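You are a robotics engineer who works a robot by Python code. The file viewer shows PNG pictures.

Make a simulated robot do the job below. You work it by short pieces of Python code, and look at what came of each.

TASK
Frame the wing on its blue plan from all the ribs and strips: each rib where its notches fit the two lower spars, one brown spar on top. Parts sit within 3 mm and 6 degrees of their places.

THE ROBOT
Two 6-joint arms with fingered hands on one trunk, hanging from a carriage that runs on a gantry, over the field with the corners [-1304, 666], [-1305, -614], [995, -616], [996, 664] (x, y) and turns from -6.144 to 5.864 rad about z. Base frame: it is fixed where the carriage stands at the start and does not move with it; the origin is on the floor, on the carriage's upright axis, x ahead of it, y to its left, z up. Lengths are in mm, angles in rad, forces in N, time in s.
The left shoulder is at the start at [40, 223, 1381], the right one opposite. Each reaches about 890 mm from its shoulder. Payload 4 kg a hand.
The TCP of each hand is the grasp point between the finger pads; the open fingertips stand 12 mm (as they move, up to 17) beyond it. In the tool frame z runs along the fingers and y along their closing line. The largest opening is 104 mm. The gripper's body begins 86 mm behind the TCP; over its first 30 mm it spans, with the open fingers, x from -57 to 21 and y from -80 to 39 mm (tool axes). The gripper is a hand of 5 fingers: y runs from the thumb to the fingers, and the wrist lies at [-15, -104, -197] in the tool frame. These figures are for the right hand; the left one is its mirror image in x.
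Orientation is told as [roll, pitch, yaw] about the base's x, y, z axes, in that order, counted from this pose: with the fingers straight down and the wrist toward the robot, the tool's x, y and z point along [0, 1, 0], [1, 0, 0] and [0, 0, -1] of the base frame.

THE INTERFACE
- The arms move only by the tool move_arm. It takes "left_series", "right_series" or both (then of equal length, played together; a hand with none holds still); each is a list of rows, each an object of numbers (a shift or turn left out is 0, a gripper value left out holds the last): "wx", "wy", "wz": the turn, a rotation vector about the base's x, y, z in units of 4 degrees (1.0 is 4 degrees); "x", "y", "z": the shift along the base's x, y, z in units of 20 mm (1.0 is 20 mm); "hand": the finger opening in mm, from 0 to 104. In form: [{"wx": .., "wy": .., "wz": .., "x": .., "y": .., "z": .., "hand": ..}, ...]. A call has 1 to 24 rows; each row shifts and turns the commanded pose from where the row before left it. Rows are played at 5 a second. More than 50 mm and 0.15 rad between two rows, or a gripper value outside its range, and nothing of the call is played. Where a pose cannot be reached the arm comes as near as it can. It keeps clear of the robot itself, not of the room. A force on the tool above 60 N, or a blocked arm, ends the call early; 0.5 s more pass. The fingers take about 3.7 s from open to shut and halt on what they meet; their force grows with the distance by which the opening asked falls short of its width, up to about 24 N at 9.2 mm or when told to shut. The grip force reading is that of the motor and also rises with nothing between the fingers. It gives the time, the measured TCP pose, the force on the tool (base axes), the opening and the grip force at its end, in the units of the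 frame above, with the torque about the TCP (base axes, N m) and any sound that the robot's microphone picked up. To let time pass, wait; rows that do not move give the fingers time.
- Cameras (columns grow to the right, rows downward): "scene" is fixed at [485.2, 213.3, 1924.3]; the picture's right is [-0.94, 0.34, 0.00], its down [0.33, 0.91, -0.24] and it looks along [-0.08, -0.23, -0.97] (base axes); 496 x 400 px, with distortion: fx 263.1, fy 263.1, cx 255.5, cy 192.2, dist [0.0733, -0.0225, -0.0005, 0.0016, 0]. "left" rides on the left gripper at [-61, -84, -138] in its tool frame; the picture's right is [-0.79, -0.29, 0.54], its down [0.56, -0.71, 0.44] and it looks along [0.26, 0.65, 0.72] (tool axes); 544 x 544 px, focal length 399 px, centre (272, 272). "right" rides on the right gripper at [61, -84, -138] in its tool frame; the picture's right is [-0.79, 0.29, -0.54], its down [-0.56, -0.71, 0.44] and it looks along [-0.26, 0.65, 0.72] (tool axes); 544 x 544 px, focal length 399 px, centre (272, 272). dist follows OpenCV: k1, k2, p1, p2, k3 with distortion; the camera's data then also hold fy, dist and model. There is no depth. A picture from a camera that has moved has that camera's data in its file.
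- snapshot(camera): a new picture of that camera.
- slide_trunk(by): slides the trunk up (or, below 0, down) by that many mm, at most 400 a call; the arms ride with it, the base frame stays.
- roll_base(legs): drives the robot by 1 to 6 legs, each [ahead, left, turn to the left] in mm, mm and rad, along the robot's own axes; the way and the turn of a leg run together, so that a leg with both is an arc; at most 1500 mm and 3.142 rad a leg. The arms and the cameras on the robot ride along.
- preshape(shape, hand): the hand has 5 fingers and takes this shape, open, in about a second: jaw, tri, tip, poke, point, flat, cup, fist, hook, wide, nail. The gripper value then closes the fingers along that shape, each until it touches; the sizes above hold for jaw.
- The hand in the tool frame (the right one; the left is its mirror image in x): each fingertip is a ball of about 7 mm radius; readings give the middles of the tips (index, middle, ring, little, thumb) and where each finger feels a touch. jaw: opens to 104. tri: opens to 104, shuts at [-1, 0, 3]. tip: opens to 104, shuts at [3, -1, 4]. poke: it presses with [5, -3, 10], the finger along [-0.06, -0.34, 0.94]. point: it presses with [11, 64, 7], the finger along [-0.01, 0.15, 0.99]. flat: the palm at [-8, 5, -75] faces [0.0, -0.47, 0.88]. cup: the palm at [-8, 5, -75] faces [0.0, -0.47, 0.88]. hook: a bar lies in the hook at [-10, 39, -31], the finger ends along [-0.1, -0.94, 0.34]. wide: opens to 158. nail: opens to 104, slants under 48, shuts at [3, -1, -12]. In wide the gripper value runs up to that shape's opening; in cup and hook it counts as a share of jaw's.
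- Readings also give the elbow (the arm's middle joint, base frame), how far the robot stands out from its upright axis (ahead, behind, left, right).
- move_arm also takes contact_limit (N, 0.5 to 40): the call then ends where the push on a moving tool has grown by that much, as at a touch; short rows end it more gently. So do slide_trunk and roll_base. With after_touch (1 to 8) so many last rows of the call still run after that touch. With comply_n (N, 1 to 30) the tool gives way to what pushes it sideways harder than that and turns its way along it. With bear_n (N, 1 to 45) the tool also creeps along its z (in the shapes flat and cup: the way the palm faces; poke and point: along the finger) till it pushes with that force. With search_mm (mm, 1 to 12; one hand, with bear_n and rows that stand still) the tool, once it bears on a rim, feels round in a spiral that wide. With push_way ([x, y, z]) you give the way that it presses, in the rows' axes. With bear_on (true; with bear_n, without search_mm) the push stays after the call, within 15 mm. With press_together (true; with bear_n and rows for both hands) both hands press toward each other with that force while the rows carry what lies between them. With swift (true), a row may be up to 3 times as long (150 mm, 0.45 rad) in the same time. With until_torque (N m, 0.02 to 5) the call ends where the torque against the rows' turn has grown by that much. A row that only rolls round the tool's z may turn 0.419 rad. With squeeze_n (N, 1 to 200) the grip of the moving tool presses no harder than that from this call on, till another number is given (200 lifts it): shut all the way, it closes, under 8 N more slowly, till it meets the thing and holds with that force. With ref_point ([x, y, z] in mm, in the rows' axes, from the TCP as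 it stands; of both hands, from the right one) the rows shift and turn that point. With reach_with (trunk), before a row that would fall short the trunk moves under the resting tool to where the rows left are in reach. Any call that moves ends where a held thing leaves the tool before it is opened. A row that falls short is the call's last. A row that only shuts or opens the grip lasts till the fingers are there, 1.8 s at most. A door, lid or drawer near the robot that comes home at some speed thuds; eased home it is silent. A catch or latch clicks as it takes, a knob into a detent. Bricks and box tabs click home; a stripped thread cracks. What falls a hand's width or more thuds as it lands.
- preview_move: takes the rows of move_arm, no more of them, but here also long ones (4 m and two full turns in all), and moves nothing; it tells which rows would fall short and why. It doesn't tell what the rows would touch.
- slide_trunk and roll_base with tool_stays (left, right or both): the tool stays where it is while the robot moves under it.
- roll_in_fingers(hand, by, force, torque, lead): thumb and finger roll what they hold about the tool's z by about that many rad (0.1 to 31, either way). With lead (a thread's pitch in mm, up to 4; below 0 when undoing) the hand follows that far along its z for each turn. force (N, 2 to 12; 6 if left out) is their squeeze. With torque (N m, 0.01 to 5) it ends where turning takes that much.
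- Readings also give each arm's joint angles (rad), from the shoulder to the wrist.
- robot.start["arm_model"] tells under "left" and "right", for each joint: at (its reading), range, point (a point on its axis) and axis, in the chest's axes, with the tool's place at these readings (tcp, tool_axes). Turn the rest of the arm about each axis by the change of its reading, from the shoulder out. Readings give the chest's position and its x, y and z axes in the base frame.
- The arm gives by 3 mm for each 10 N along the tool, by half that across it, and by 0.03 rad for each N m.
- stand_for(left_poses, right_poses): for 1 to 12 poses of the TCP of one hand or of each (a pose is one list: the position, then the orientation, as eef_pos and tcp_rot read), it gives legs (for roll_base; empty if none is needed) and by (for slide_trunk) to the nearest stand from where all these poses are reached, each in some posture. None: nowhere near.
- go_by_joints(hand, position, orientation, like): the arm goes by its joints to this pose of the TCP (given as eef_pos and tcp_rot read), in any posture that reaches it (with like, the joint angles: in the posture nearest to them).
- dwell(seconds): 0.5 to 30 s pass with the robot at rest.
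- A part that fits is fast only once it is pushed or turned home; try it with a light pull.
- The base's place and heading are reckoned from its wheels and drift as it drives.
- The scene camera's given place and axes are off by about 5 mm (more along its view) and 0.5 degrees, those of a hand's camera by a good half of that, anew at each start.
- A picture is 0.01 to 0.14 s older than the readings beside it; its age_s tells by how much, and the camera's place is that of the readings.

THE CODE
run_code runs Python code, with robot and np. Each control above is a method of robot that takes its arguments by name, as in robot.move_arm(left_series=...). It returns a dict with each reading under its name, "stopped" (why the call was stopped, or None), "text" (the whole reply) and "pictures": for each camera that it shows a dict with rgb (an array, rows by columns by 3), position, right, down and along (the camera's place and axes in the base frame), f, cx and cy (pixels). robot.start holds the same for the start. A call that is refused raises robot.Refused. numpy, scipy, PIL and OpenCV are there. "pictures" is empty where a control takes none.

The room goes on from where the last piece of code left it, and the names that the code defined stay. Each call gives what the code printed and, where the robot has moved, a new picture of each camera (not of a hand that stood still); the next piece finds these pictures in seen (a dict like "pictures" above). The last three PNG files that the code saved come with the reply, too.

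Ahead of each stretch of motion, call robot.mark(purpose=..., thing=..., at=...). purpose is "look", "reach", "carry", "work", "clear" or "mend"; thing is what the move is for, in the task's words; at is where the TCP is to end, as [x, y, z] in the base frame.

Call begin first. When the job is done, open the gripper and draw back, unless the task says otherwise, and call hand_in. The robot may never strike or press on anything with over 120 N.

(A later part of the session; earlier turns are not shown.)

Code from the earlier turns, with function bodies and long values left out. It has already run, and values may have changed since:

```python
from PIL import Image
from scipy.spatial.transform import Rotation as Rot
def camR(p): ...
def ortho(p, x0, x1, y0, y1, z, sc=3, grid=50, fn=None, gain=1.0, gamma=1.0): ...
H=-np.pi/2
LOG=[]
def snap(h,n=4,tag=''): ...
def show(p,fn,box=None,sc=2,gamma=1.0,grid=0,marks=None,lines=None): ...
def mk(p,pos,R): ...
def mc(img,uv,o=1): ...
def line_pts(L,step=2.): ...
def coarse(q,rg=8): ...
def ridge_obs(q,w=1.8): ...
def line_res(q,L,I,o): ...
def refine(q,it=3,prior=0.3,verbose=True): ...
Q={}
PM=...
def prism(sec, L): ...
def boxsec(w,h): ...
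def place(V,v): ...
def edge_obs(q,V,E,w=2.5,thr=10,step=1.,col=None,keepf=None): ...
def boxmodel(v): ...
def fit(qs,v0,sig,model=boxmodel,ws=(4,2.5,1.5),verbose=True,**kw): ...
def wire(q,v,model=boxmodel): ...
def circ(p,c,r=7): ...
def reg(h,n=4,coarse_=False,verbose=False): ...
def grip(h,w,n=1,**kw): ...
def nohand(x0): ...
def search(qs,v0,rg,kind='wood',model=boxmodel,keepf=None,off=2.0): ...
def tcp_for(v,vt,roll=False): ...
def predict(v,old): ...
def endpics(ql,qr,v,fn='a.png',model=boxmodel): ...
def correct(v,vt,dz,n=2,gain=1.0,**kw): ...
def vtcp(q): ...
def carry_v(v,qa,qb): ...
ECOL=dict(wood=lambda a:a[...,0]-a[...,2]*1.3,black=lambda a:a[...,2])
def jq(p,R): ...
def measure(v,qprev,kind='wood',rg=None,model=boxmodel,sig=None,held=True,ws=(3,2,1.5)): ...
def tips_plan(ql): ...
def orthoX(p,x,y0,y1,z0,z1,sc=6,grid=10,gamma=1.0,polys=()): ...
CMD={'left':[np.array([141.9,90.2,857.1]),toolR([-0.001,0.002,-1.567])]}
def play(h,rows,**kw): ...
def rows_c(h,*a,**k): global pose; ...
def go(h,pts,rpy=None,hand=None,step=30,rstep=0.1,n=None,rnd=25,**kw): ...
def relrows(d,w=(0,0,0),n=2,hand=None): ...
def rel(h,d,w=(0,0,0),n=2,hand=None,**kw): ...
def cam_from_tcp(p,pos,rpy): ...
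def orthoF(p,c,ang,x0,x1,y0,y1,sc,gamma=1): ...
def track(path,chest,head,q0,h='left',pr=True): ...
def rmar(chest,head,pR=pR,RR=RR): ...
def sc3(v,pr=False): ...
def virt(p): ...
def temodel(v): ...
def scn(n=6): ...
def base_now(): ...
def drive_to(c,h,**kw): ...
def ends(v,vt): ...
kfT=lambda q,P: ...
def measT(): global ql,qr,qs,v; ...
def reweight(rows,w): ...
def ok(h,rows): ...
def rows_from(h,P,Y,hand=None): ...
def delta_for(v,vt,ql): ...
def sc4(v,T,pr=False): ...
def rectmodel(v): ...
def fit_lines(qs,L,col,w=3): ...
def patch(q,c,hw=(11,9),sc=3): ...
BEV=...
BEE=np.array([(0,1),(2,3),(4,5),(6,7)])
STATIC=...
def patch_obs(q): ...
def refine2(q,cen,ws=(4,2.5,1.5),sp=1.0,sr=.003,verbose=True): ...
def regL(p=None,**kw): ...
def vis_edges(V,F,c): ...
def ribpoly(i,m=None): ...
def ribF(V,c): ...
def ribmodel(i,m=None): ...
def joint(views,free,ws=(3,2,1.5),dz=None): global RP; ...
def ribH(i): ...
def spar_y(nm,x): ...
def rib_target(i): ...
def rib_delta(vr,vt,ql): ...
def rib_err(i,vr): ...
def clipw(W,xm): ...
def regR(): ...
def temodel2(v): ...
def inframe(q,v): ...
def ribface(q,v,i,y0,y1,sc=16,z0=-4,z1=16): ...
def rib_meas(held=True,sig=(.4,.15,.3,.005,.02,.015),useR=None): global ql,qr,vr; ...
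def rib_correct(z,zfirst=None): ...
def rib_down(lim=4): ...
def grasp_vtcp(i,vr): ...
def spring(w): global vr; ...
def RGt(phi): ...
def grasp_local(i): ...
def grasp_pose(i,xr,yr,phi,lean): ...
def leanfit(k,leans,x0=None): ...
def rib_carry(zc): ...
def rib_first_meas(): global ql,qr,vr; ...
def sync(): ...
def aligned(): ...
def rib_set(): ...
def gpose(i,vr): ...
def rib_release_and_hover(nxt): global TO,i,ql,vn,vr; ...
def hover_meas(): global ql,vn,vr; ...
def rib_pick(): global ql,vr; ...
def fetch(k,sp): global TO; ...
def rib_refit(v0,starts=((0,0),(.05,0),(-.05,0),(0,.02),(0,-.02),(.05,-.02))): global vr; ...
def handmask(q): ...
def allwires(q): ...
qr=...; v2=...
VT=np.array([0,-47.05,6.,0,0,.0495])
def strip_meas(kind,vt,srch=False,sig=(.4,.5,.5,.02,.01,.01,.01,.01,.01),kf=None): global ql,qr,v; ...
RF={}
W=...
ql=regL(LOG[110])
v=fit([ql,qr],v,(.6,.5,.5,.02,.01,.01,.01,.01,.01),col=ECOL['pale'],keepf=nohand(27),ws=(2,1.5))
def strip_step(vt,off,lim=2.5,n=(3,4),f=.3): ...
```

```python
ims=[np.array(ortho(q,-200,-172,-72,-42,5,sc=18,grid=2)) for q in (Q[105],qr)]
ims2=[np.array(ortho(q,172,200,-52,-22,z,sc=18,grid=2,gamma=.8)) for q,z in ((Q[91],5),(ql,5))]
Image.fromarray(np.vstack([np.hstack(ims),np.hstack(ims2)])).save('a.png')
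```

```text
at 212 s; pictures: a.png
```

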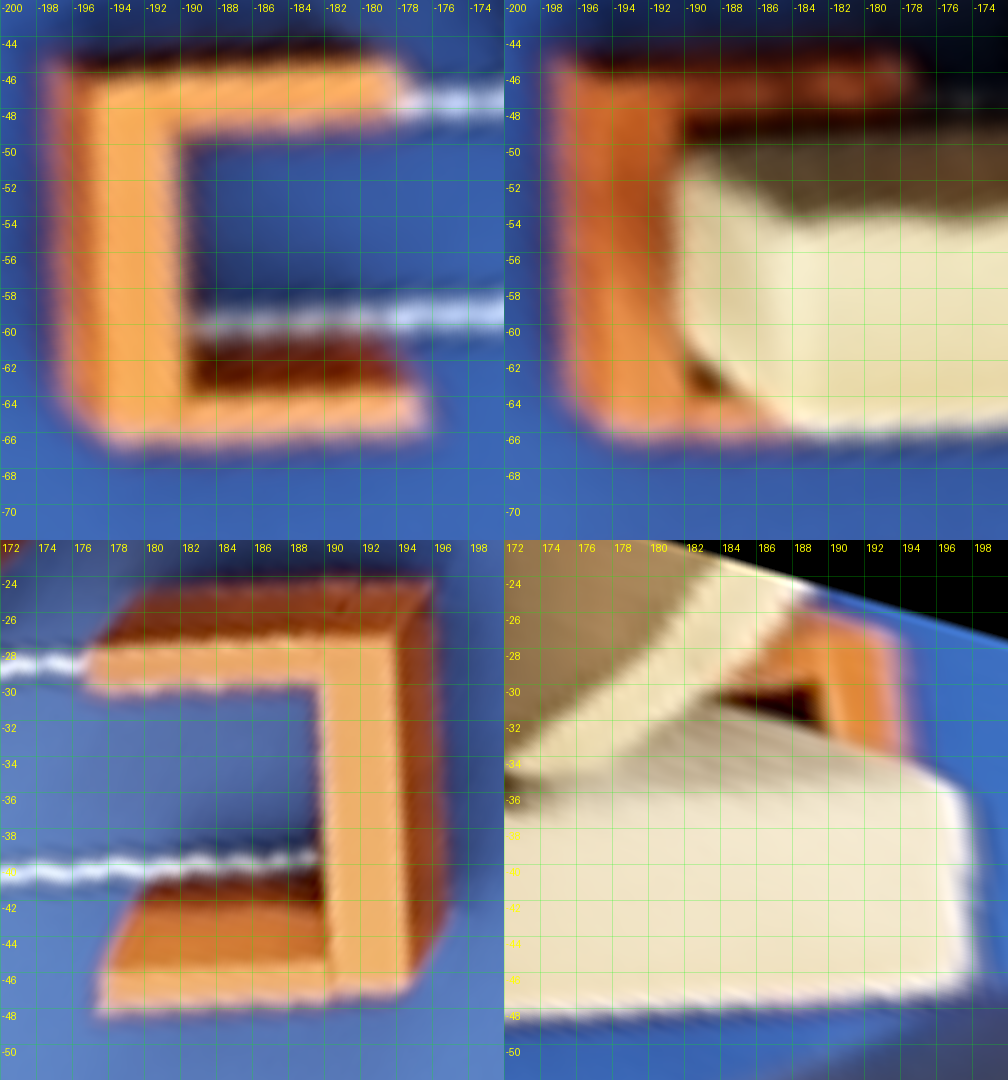

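```python
r=play('left',relrows([1.0,.05,0],n=3)+relrows([0,0,-1.2],n=2),contact_limit=4)
v[4]=0;v[2]-=1.
strip_meas('pale',VT,True)
```

```text
left pos [144.4, -165.7, 857.8] rot [-0.011, -0.002, -1.536] F [-0.9, 0.9, 1.8] T [-0.01, 0.01, 0.03] open 5.5 gf 10.2
    None ['left_touch: [[-5.6, 5.2, 3.5], [10.0, 5.3, 2.7], -, -, [-0.1, -6.6, 3.3]]', "left joints allow a turn about the tool's z of: [0.873, -1.745]"]
  reg2 116 n [0, 61, 137, 0, 0, 0, 0, 86, 143, 48, 69, 30] 0 med [0, 0.68, 0.17, 0, 0, 0, 0, 0.46, 0.23, 0.2, 0.34, 0.74] du [-0.81  0.51 -0.42] [-1.3  0.2  2. ] sd [0.08 0.09 0.2 ]
  vtcp [ 27.59 -47.49  16.88] [   -7.7    -0.3 -1534. ] TO [ 116.8 -118.2  840.9] cmd- [ 116.2 -117.7  838.8]
  reg2 117 n [0, 423, 238, 135, 260, 350, 327, 304, 265, 235, 214, 215] 4 med [0, 0.18, 0.46, 0.45, 0.1, 0.3, 0.27, 0.26, 0.34, 0.31, 0.25, 0.29] du [ 0.05 -0.01  0.01] [ 0.2 -0.2  0.2] sd [0.17 0.09 0.17]
pred
  end errors root [ 0.8  -0.33  0.23] tip [ 0.8  -1.29  0.15]
search
  end errors root [0.84 0.27 4.49] tip [ 0.77 -1.8  -2.61]
fit [  0.82 -47.69   7.43] rpy mrad [26. 15. 47.] [380.    11.43  10.91] [287, 377] rms 0.18
  end errors root [ 0.81 -0.21  4.28] tip [ 0.77 -1.15 -1.42]
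at 213 s; pictures: scene, a.png
```

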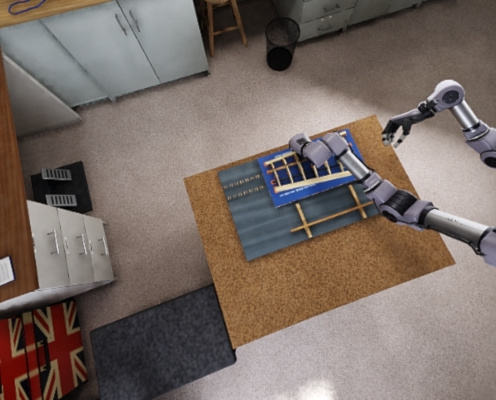

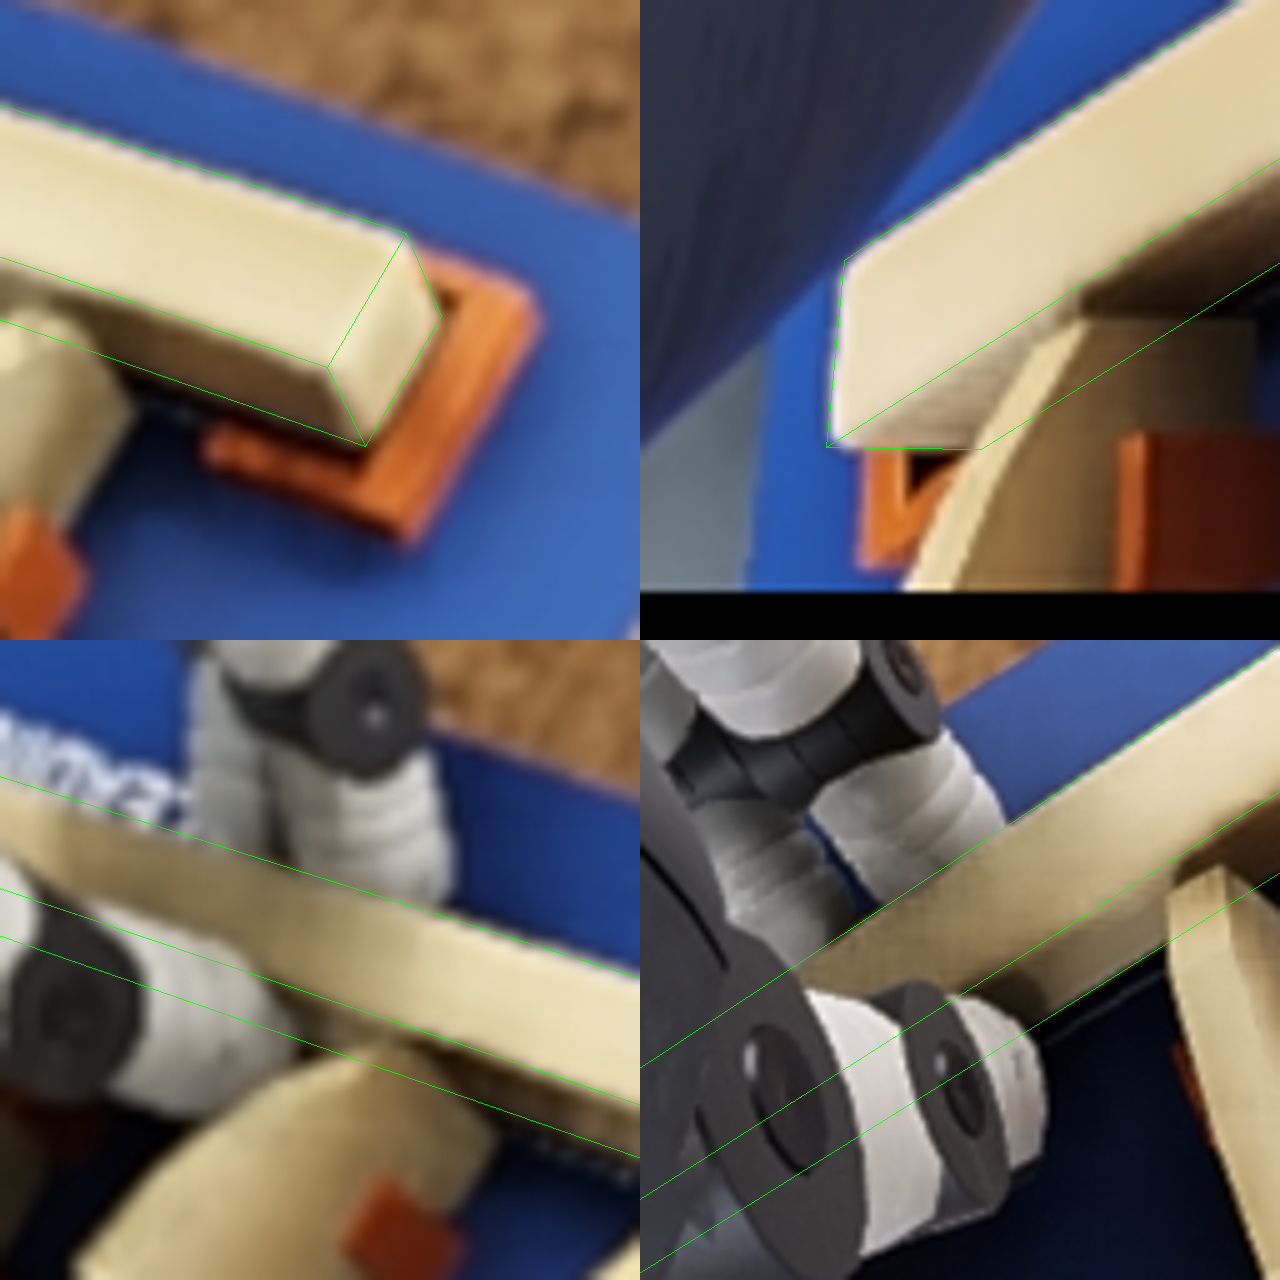

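```python
p=snap('right',12);q12=mk(p,qr['position'],camR(qr))
ims=[np.array(ortho(q,-200,-158,-72,-40,5,sc=15,grid=2,gamma=.7)) for q in (mk(LOG[105],qr['position'],camR(qr)),mk(LOG[113],qr['position'],camR(qr)),mk(LOG[115],qr['position'],camR(qr)),q12)]
Image.fromarray(np.vstack([np.hstack(ims[:2]),np.hstack(ims[2:])])).save('a.png')
show(q12,'b.png',(40,10,380,180),4,gamma=.8)
show(ql,'c.png',(0,160,544,544),2.5,gamma=.7)
```

```text
at 213 s; pictures: a.png, b.png, c.png
```

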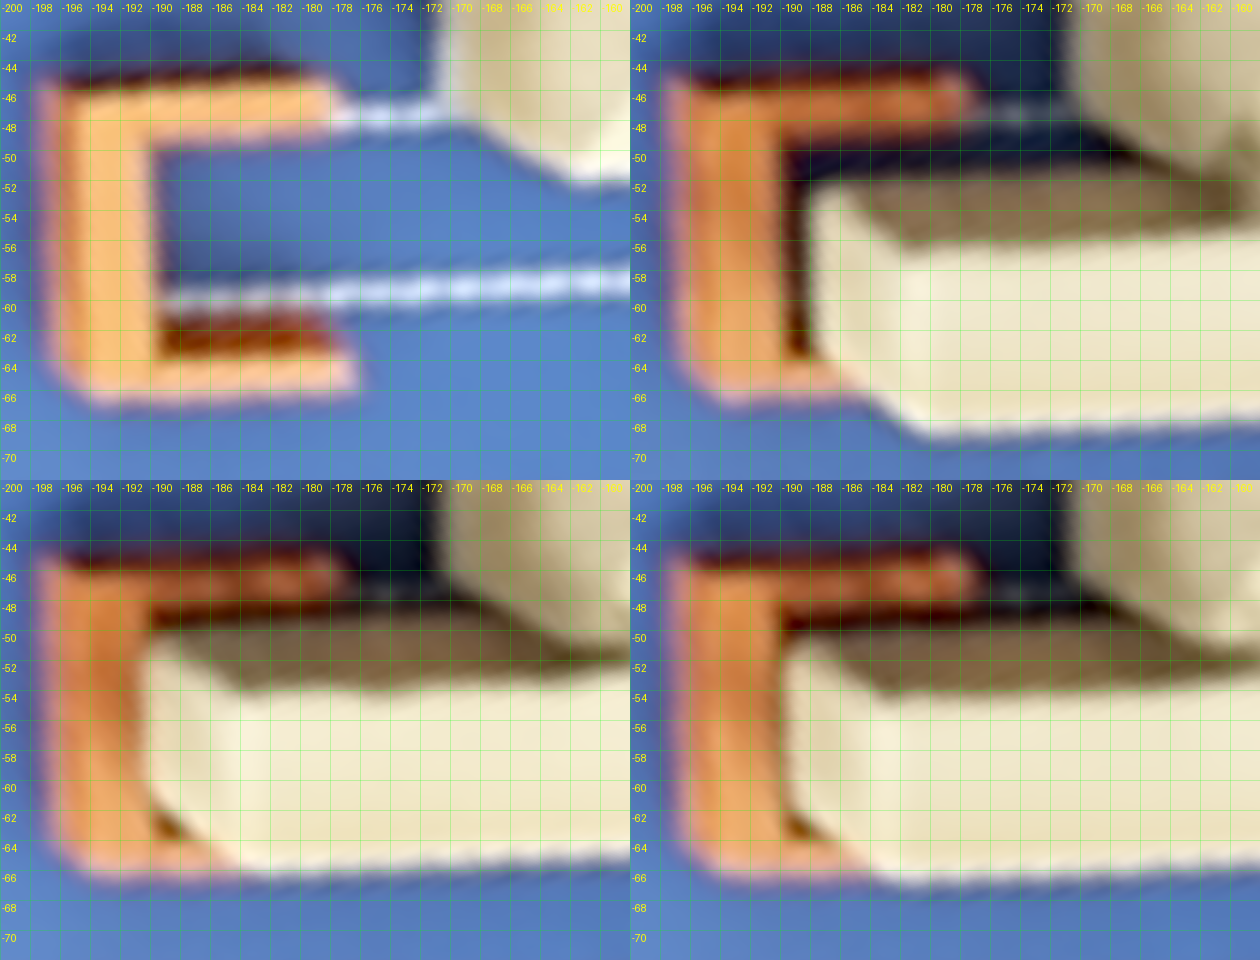

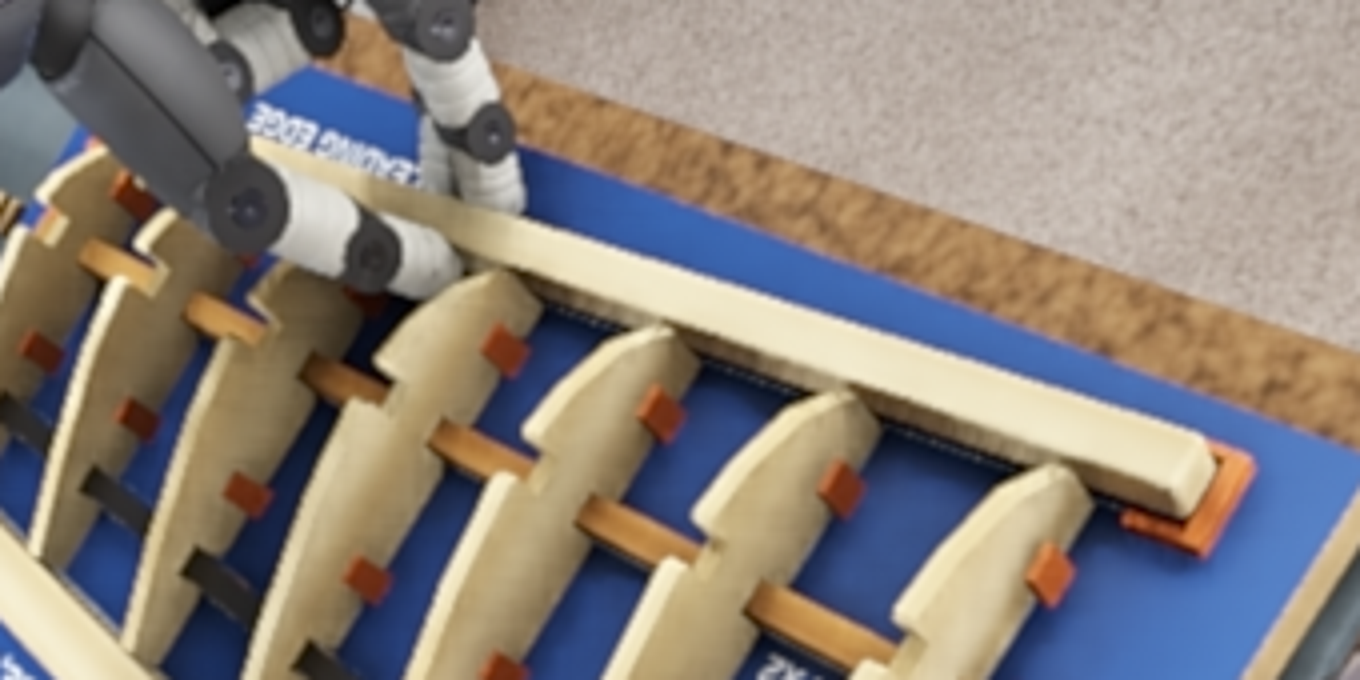

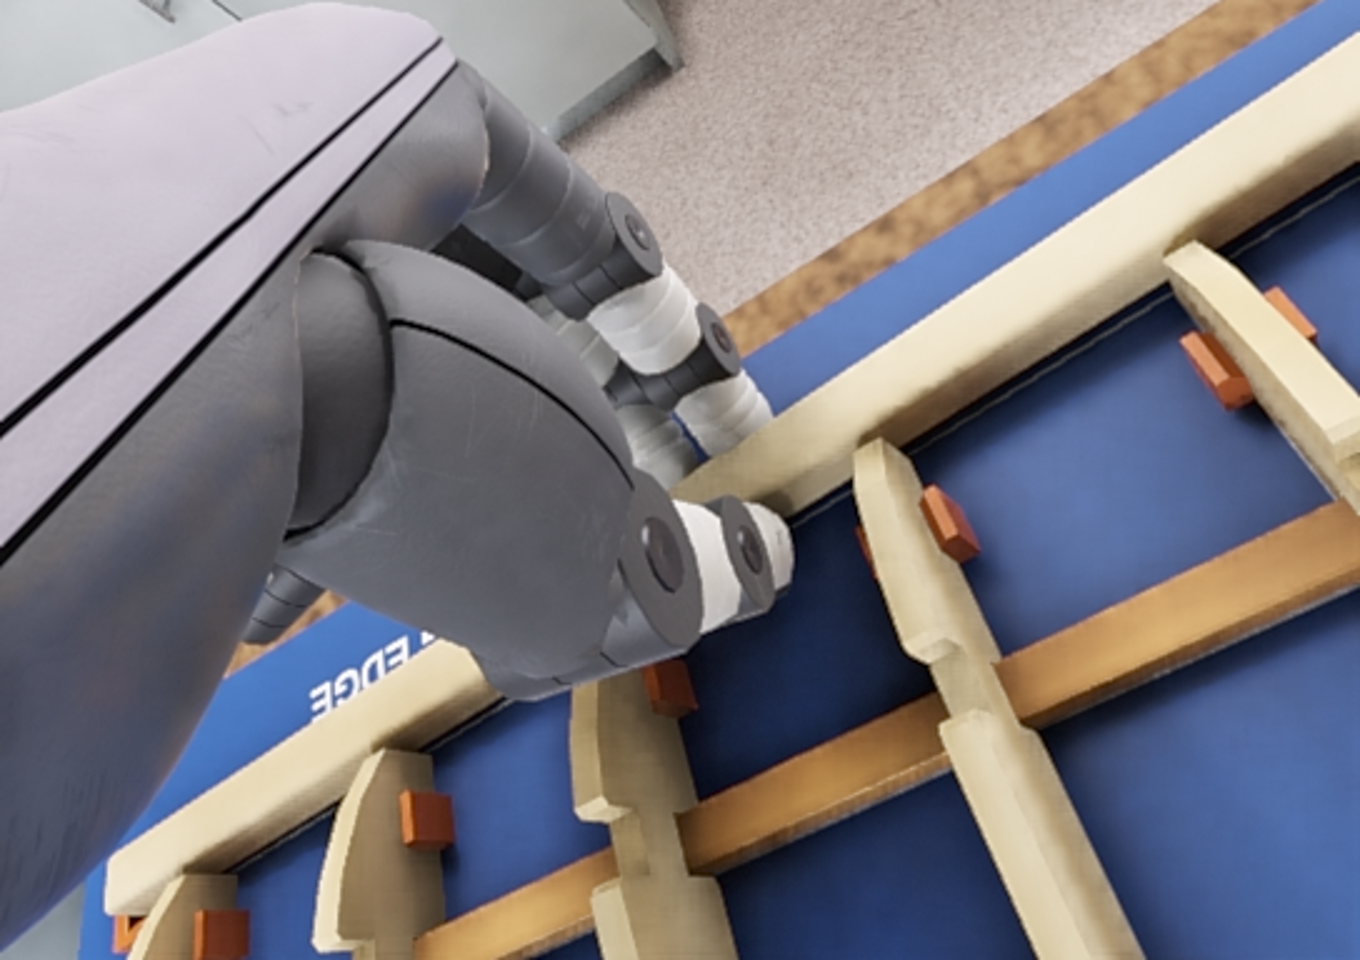

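```python
r=play('left',relrows([.8,.3,0],n=3)+relrows([0,0,0],n=3),contact_limit=4)
strip_meas('pale',VT,True)
```

```text
left pos [144.7, -165.3, 857.7] rot [-0.011, -0.002, -1.537] F [-0.8, -1.2, 2.5] T [-0.03, -0.03, -0.04] open 5.5 gf 10.1
    None ['left_mean force: [-0.46, -0.7, 2.25]', 'left_touch: [[-5.6, 5.6, 3.5], [10.3, 5.4, 3.6], -, -, [-0.4, -7.2, 3.0]]', 'right_mean force: [-0.16, 0.28, 0.21]', "left joints allow a turn about the tool's z of: [0.873, -1.745]"]
  reg2 119 n [0, 61, 140, 0, 0, 0, 0, 82, 153, 47, 66, 31] 0 med [0, 0.78, 0.17, 0, 0, 0, 0, 0.45, 0.25, 0.19, 0.31, 0.78] du [-0.8   0.53 -0.51] [-1.2  0.1  2.2] sd [0.08 0.09 0.2 ]
  vtcp [ 27.9  -47.07  16.69] [   -7.6    -0.2 -1534.8] TO [ 116.8 -118.2  841. ] cmd- [ 116.7 -117.8  839. ]
  reg2 120 n [0, 419, 241, 138, 255, 353, 321, 304, 271, 231, 217, 210] 4 med [0, 0.17, 0.35, 0.58, 0.11, 0.3, 0.26, 0.26, 0.33, 0.31, 0.31, 0.3] du [ 0.04 -0.28 -0.02] [ 0. -0. -0.] sd [0.17 0.09 0.17]
pred
  end errors root [1.14 0.36 4.07] tip [ 1.09 -0.87 -1.6 ]
search
  end errors root [1.16 0.9  4.83] tip [ 1.07 -1.38 -2.72]
fit [  0.96 -47.31   7.37] rpy mrad [ 7.7 15.2 46.6] [380.    11.42  10.91] [280, 377] rms 0.19
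  end errors root [0.97 0.24 4.25] tip [ 0.92 -0.86 -1.51]
at 215 s; pictures: scene, a.png
```

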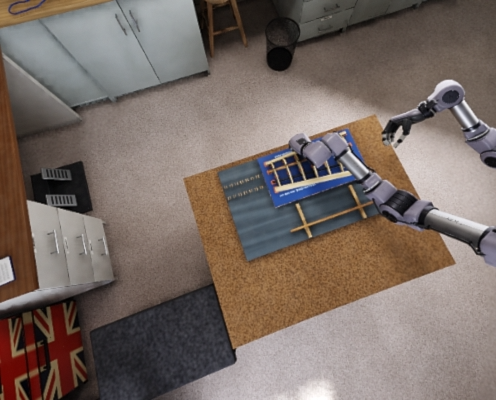

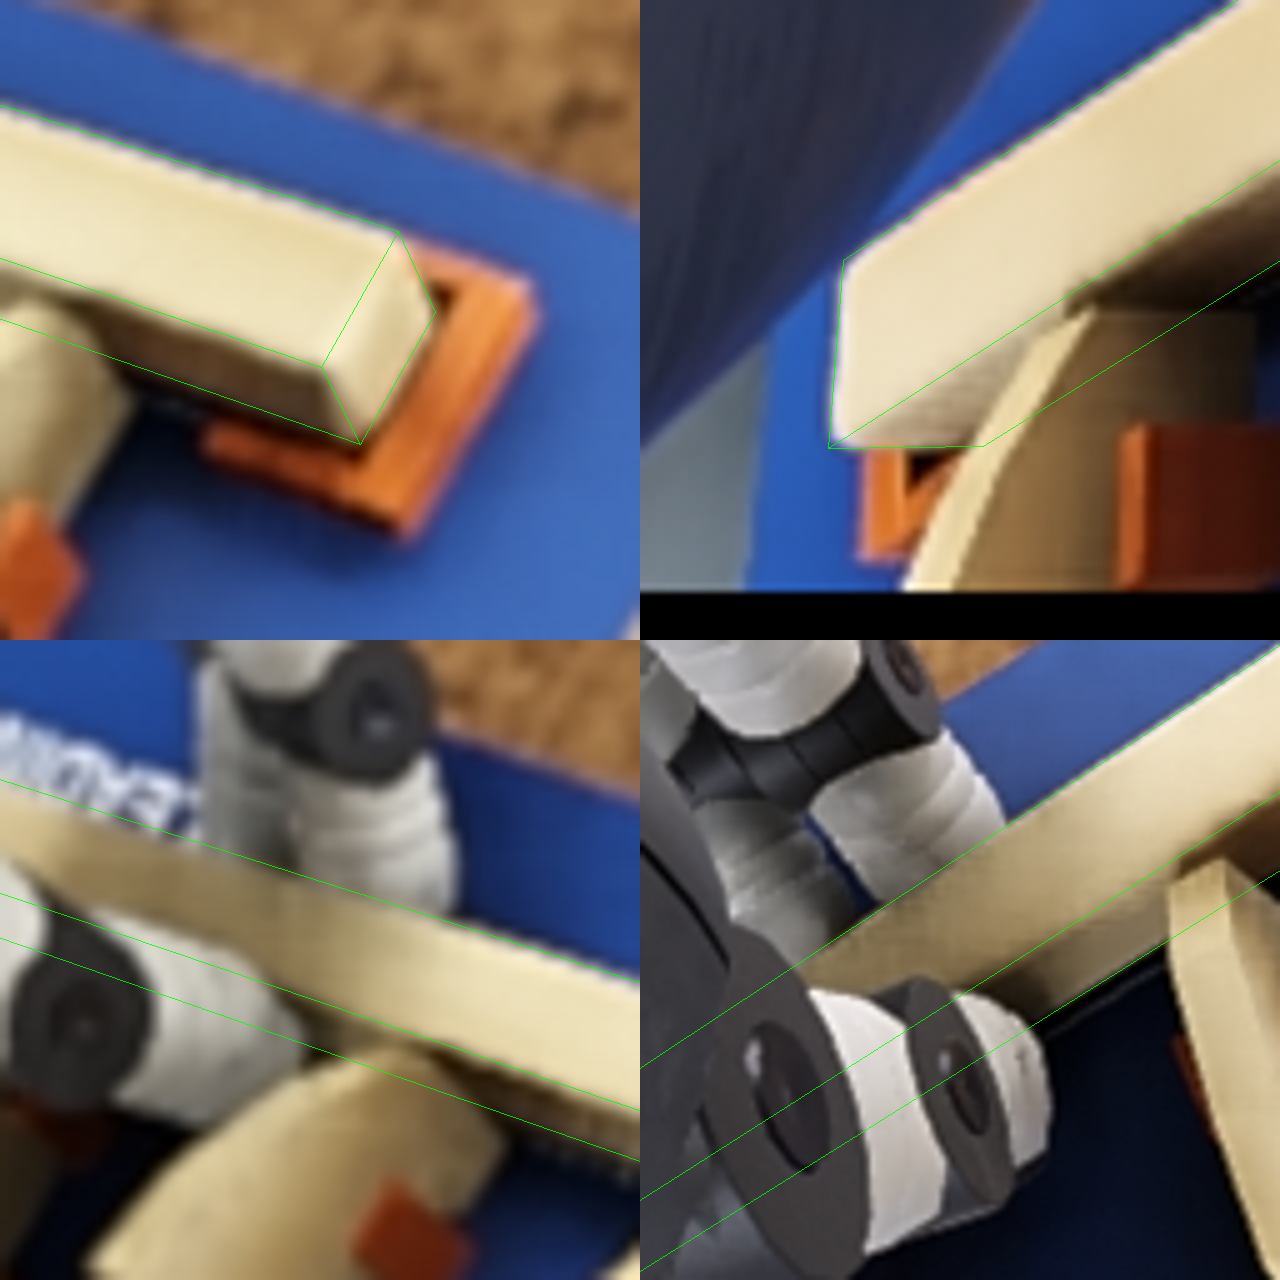

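```python
r=play('left',relrows([1.1,-.25,0],n=4)+relrows([0,0,0],n=3),contact_limit=4)
strip_meas('pale',VT,True)
```

```text
left pos [144.3, -163.2, 856.3] rot [-0.011, -0.002, -1.537] F [-1.0, -0.5, -0.1] T [0.0, -0.06, -0.01] open 6.0 gf 10.4
    None ['left_mean force: [-1.4, -0.42, -0.38]', 'left_touch: [[-6.1, 6.0, 2.9], [10.0, 5.3, 3.2], -, -, [-0.1, -6.8, 2.4]]', 'right_mean force: [0.02, 0.03, -0.16]', "left joints allow a turn about the tool's z of: [0.873, -1.745]"]
  reg2 121 n [0, 62, 143, 0, 0, 0, 0, 80, 153, 46, 67, 24] 0 med [0, 0.67, 0.17, 0, 0, 0, 0, 0.45, 0.26, 0.2, 0.29, 0.83] du [ 0.91 -1.35  0.34] [-1.1  0.2  2.3] sd [0.08 0.09 0.2 ]
  vtcp [ 29.21 -46.85  16.14] [   -7.8    -0.1 -1534.7] TO [ 115.1 -116.3  840.2] cmd- [ 116.5 -118.2  839.6]
  reg2 122 n [0, 423, 240, 141, 257, 348, 324, 302, 268, 234, 215, 207] 5 med [0, 0.2, 0.46, 0.47, 0.17, 0.29, 0.27, 0.26, 0.34, 0.32, 0.24, 0.3] du [-0.14  0.22 -0.11] [0.2 0.1 0.2] sd [0.17 0.09 0.17]
pred
  end errors root [2.29 0.38 3.73] tip [ 2.25 -0.7  -2.09]
search
  end errors root [2.3  0.86 3.41] tip [ 2.25 -0.95 -2.56]
fit [  2.32 -47.09   6.54] rpy mrad [ 5.8  9.6 48.8] [380.    11.42  10.91] [275, 362] rms 0.19
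  end errors root [ 2.32 -0.02  2.36] tip [ 2.31 -0.28 -1.28]
at 216 s; pictures: scene, a.png
```

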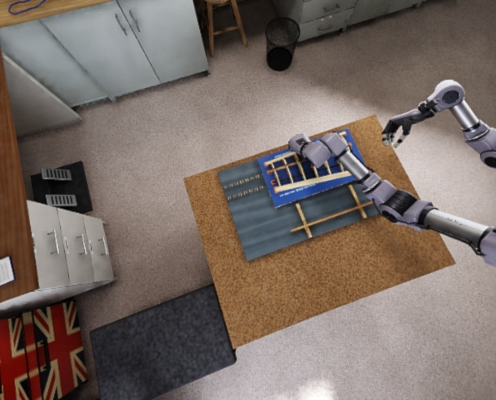

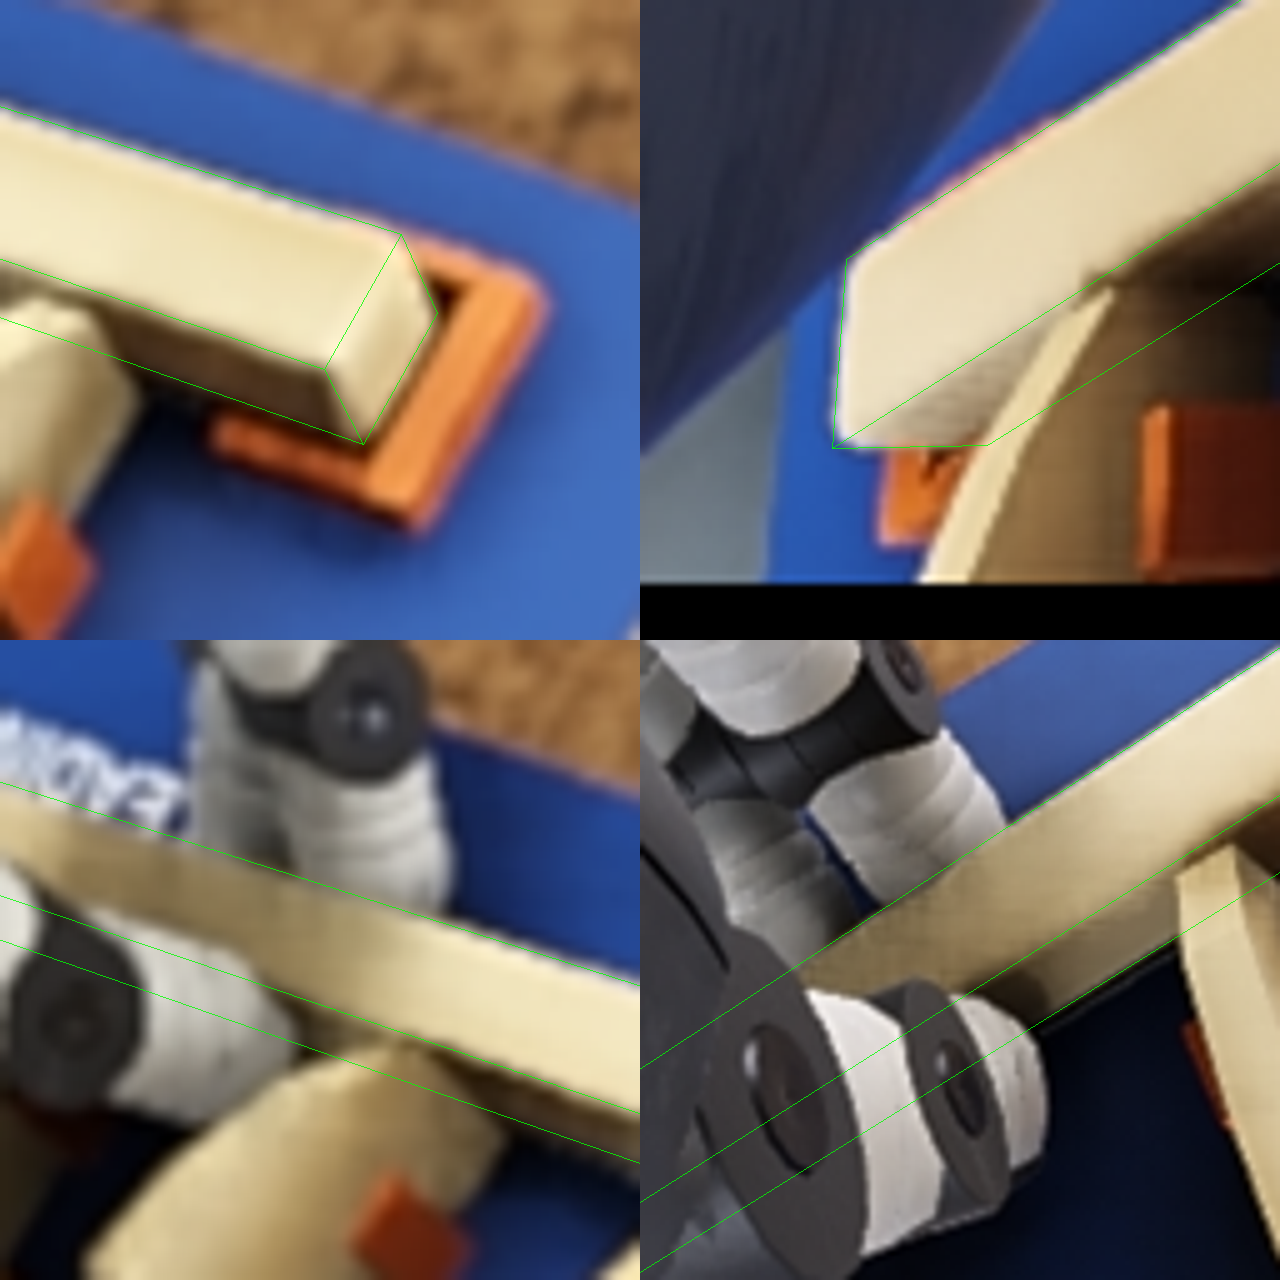

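```python
r=play('left',relrows([-.7,0,-2.2],n=4)+relrows([0,0,0],n=2),contact_limit=4)
strip_meas('pale',VT,True)
```

```text
left pos [145.2, -164.6, 854.9] rot [-0.011, 0.0, -1.536] F [-0.6, 0.7, 3.4] T [0.05, -0.01, 0.01] open 5.9 gf 9.6
    None ['left_mean force: [-1.06, 0.46, 2.58]', 'left_touch: [[-6.6, 5.8, 4.1], [10.5, 4.5, 3.0], -, -, [-0.2, -7.8, 5.4]]', 'right_mean force: [0.18, -0.32, 0.07]', "left joints allow a turn about the tool's z of: [0.873, -1.745]"]
  reg2 123 n [0, 61, 142, 0, 0, 0, 0, 82, 156, 50, 66, 27] 0 med [0, 0.89, 0.16, 0, 0, 0, 0, 0.51, 0.23, 0.16, 0.26, 0.9] du [-0.09 -0.14  0.47] [-1.   0.   1.7] sd [0.08 0.08 0.2 ]
  vtcp [ 29.11 -47.04  14.87] [   -7.5     2.  -1534.4] TO [ 116.1 -117.6  840. ] cmd- [ 115.9 -118.1  838.6]
  reg2 124 n [0, 418, 240, 137, 250, 347, 320, 306, 262, 221, 212, 211] 5 med [0, 0.16, 0.46, 0.45, 0.17, 0.3, 0.27, 0.26, 0.34, 0.31, 0.21, 0.29] du [ 0.11 -0.03  0.08] [ 0.  -0.1 -0. ] sd [0.17 0.09 0.17]
pred
  end errors root [ 2.22 -0.27  1.04] tip [ 2.2  -0.38 -2.5 ]
search
  end errors root [2.22 0.47 0.71] tip [ 2.21 -0.85 -2.77]
fit [  2.34 -47.21   5.13] rpy mrad [24.4  2.9 49. ] [380.    11.42  10.91] [231, 345] rms 0.28
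  end errors root [ 2.33 -0.19 -0.31] tip [ 2.33 -0.36 -1.42]
at 218 s; pictures: scene, a.png
```

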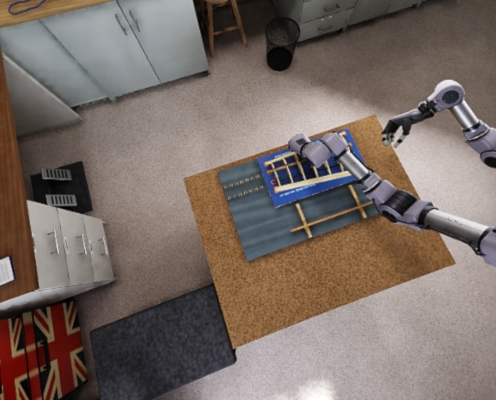

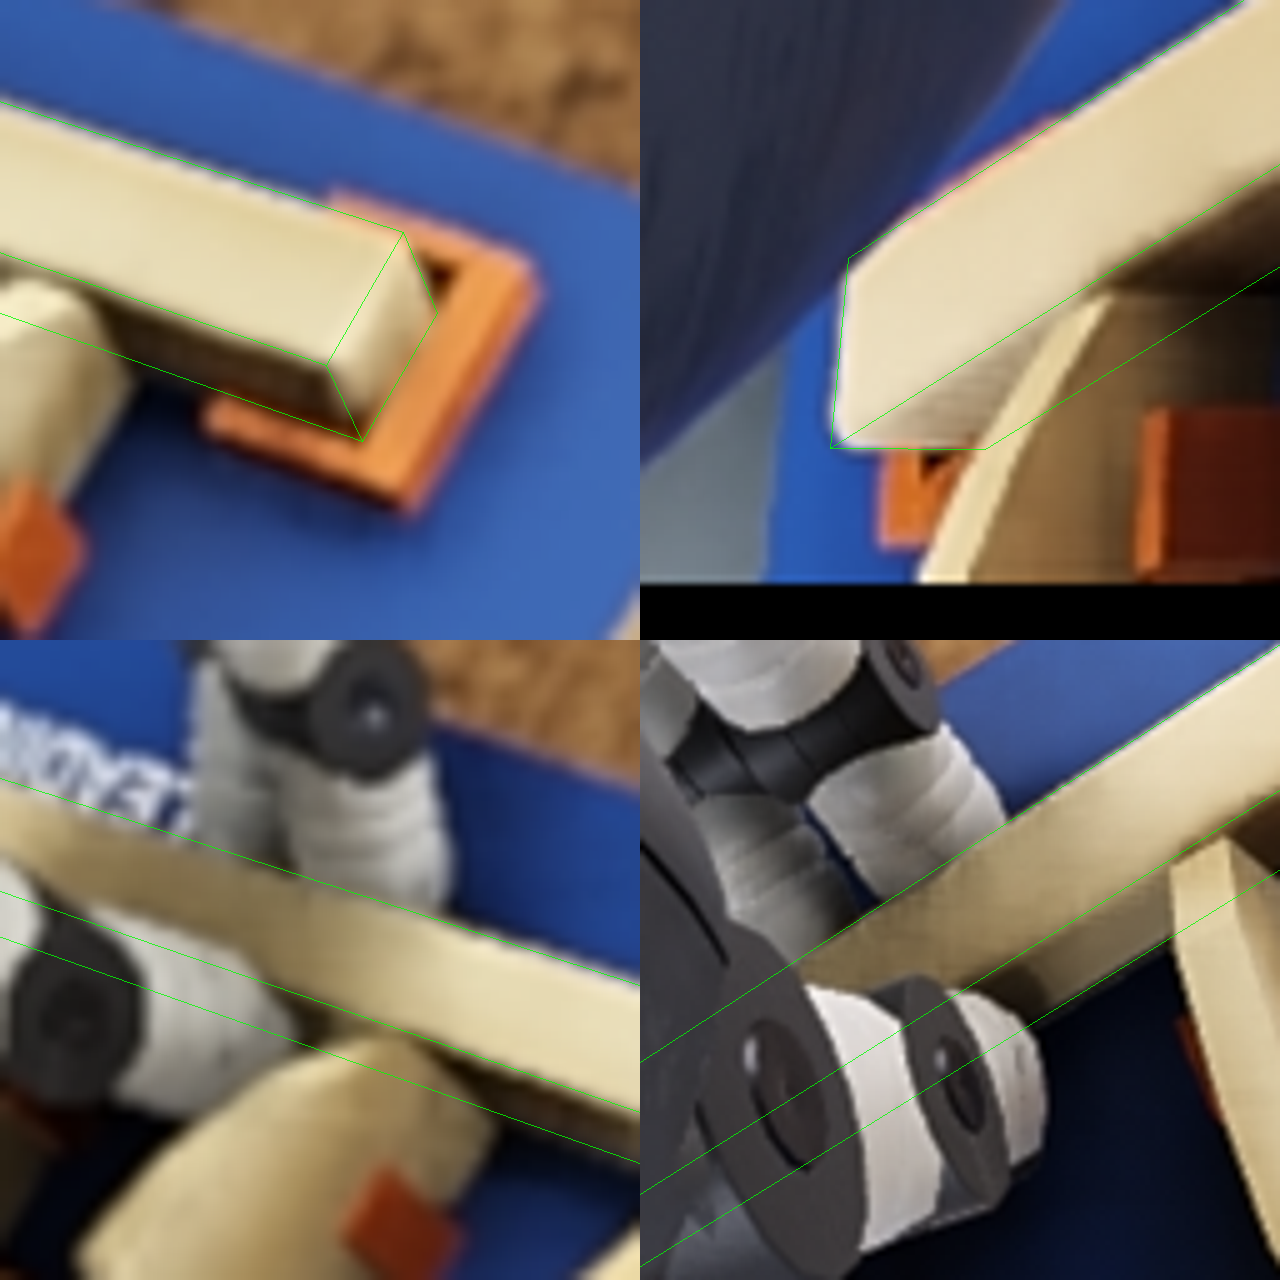

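```python
vLE=v.copy();p0=CMD['left'][0].copy()
robot.mark(purpose='clear',thing='leading edge strip',at=[float(x) for x in p0+[0,0,45]])
r=play('left',[dict(hand=17.)]);print(r['left_fingertips'])
g=np.array([32.,265.2,8.4])+[116,-118,840.2]
rows=rows_c('left',[[p0[0],p0[1],904],[g[0],g[1],904],g+[0,0,15]],[0,0,H-.03],hand=17,step=28,rnd=20,n=19)
rows=reweight(rows,[0,0,0,.5]+[1]*11+[.5,0,0,0])
for w in rows[8:]: w['hand']=13.5
print(np.cumsum(np.array([[w['x']*20,w['y']*20,w['z']*20] for w in rows]),0).round(1).T)
if 'left_touch' not in r or True:
    if ok('left',rows):
        robot.mark(purpose='reach',thing='top brown spar',at=[float(x) for x in g])
        r=play('left',rows);print(r['left_fingertips'])
        ql=regL(sp=.7,sr=.002);qr=regR()
        v2=fit([ql,qr],v2,[1,1,.5,.001,.001,.01,.01,.01,.01],col=ECOL['wood'],keepf=lambda q,P:(P[:,0]<10)|(P[:,0]>130) if q['cam']=='left' else P[:,0]<0)
        show(qr,'a.png',(0,0,400,500),2.6,lines=wire(qr,v2)+wire(qr,np.r_[VT,380,11.6,11.6]))
```

```text
left pos [145.3, -164.6, 854.5] rot [-0.011, 0.0, -1.537] F [-0.3, -1.1, 2.0] T [-0.01, 0.02, -0.02] open 20.9 gf 6.8
    None ['left_mean force: [-0.35, -0.04, 2.13]', 'left_touch: [[-10.4, 17.9, 12.0], -, -, -, [-3.1, -21.1, 12.3]]', 'right_mean force: [0.04, 0.13, -0.07]', "left joints allow a turn about the tool's z of: [0.873, -1.745]"]
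[[-6.9, 16.3, 3.5], [10.0, 14.9, 4.1], [27.2, -4.7, -66.1], [43.2, -7.2, -71.2], [0.4, -19.0, 3.0]]
[[  0.    0.    0.    0.1   0.3   0.6   0.8   1.1   1.3   1.6   1.8   2.1   2.3   2.6   2.8   3.    3.    3.    3. ]
 [  0.    0.    0.   10.9  36.3  61.8  87.3 112.8 138.3 163.9 189.4 214.9 240.4 265.9 291.4 310.3 312.3 312.3 312.3]
 [  4.3  14.6  31.1  49.1  50.5  50.5  50.5  50.5  50.5  50.5  50.5  50.5  50.5  50.5  50.5  41.   24.7  14.4  10.1]]
every row is in reach
left pos [145.3, -134.1, 903.1] rot [-0.011, -0.005, -1.536] F [-0.1, 0.7, -1.1] T [-0.03, 0.04, 0.01] open 16.3 gf 0.0
    stopped in row 5 (left hand): the held thing left the tool; the commanded pose is now the measured one ["left joints allow a turn about the tool's z of: [1.222, -0.873]", 'stopped in row 5 (left hand): the held thing left the tool; the commanded pose is now the measured one']
[[-7.1, 15.0, 4.3], [10.0, 14.9, 4.1], [26.2, -6.6, -56.2], [42.7, -10.0, -62.3], [0.0, -17.1, 2.6]]
  reg2 125 n [0, 104, 166, 7, 0, 0, 0, 154, 223, 77, 55, 108] 0 med [0, 0.54, 0.11, 0.99, 0, 0, 0, 0.27, 0.21, 0.13, 0.19, 0.7] du [0.14 0.55 0.49] [-0.3 -1.1  1.6] sd [0.09 0.15 0.19]
  vtcp [ 29.44 -15.85  63.09] [   -6.4    -2.4 -1534.5] TO [ 115.9 -118.3  840. ] cmd- [ 115.9 -118.3  840. ]
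  reg2 126 n [0, 434, 215, 135, 243, 355, 325, 301, 280, 262, 210, 181] 4 med [0, 0.24, 0.59, 0.46, 0.13, 0.26, 0.27, 0.25, 0.32, 0.31, 0.22, 0.28] du [-0.26  0.81 -0.22] [0.7 0.  0.5] sd [0.17 0.09 0.18]
fit [  4.08 266.7    0.84] rpy mrad [0.2 1.7 4.7] [380.     7.75   7.75] [0, 371] rms 0.22
at 221 s; pictures: scene, left, a.png
```

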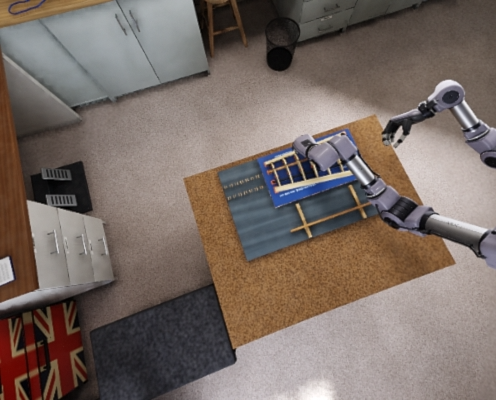

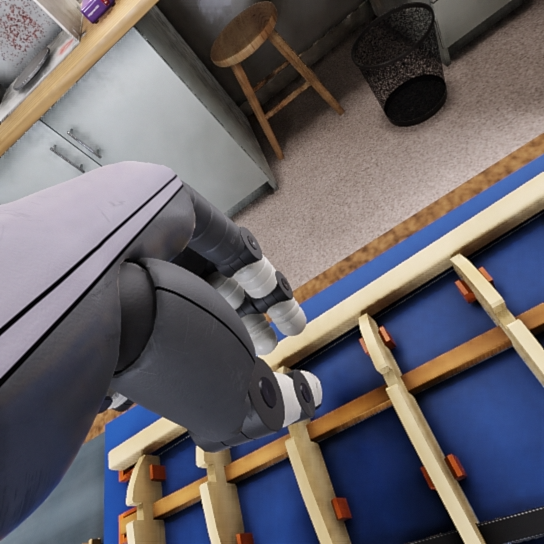

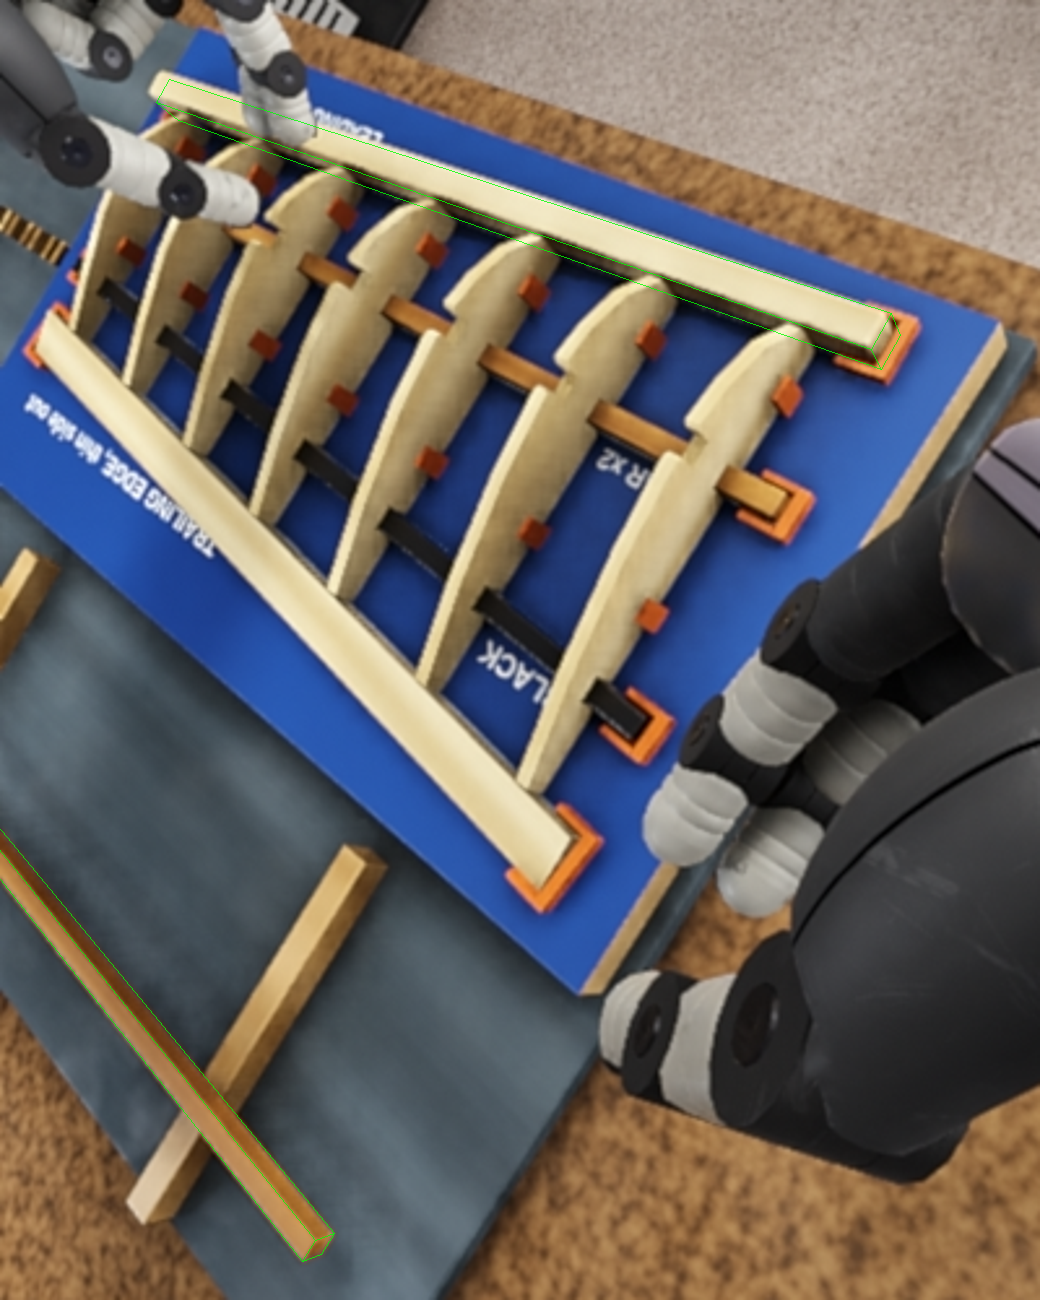

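```python
print(r['text'])
kf=lambda q,P:((P[:,0]<20)|(P[:,0]>140)) if q['cam']=='left' else ((P[:,0]<60)|(P[:,0]>150))
v=search([ql,qr],np.r_[VT+[3,0,4,0,0,0],380,11.43,10.91],[4,3,5,.3,.03,.02,0,0,0],'pale',keepf=kf);ends(v,VT)
v=fit([ql,qr],v,(1,1,1,.1,.01,.01,.01,.01,.01),col=ECOL['pale'],keepf=kf,ws=(3,2,1.5));ends(v,VT);endpics(ql,qr,v)
show(qr,'b.png',(40,10,380,180),4,gamma=.8)
show(ql,'c.png',(80,160,544,544),2.8,gamma=.7)
```

```text
clock: 220.6
left_eef_pos: [145.3, -134.1, 903.1]
left_tcp_rot: [-0.011, -0.005, -1.536]
left_contact_force: [-0.1, 0.7, -1.1]
left_torque: [-0.03, 0.04, 0.01]
left_opening: 16.3
left_finger_force: 0.0
left_shape: tri
left_fingertips: [[-7.1, 15.0, 4.3], [10.0, 14.9, 4.1], [26.2, -6.6, -56.2], [42.7, -10.0, -62.3], [0.0, -17.1, 2.6]]
left_joint angles: [0.475, -0.045, 0.0, 1.44, 0.211, -1.312, -0.386]
left_elbow: [-25.2, 227.6, 1041.2]
right_eef_pos: [-161.4, -33.2, 961.4]
right_tcp_rot: [0.906, 0.583, -1.047]
right_contact_force: [-0.5, 0.7, -0.6]
right_torque: [-0.02, -0.03, 0.0]
right_opening: 19.8
right_finger_force: 0.1
right_shape: jaw
right_fingertips: [[7.4, 17.4, 3.8], [-10.4, 17.0, 3.4], [-27.6, 18.3, 0.3], [-46.4, 18.0, -11.8], [0.7, -17.9, 3.0]]
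right_joint angles: [0.089, 0.061, 0.0, 1.841, -2.377, 1.655, -2.498]
right_elbow: [-484.5, 140.7, 994.7]
left joints allow a turn about the tool's z of: [1.222, -0.873]
trunk travel left (down, up): [-664.0, 136.0]
robot x, y, heading: [-307.8, 342.7, -1.135]
stands out: [678.0, 94.0, 308.0, 296.0]
chest position: [-307.3, 339.8, 1331.3]
chest axes: [[0.4268, -0.9044, -0.0004], [0.9044, 0.4268, 0.0001], [0.0, -0.0004, 1.0]]
stopped in row 5 (left hand): the held thing left the tool; the commanded pose is now the measured one
  end errors root [ 6.88 -4.3  -4.31] tip [ 6.8  -2.37  3.56]
fit [  6.92 -51.84   3.79] rpy mrad [-431.   -17.3   50.8] [380.    11.43  10.91] [184, 600] rms 0.26
  end errors root [ 6.7  -5.37 -5.49] tip [ 6.65 -4.88  1.07]
at 221 s; pictures: a.png, b.png, c.png
```

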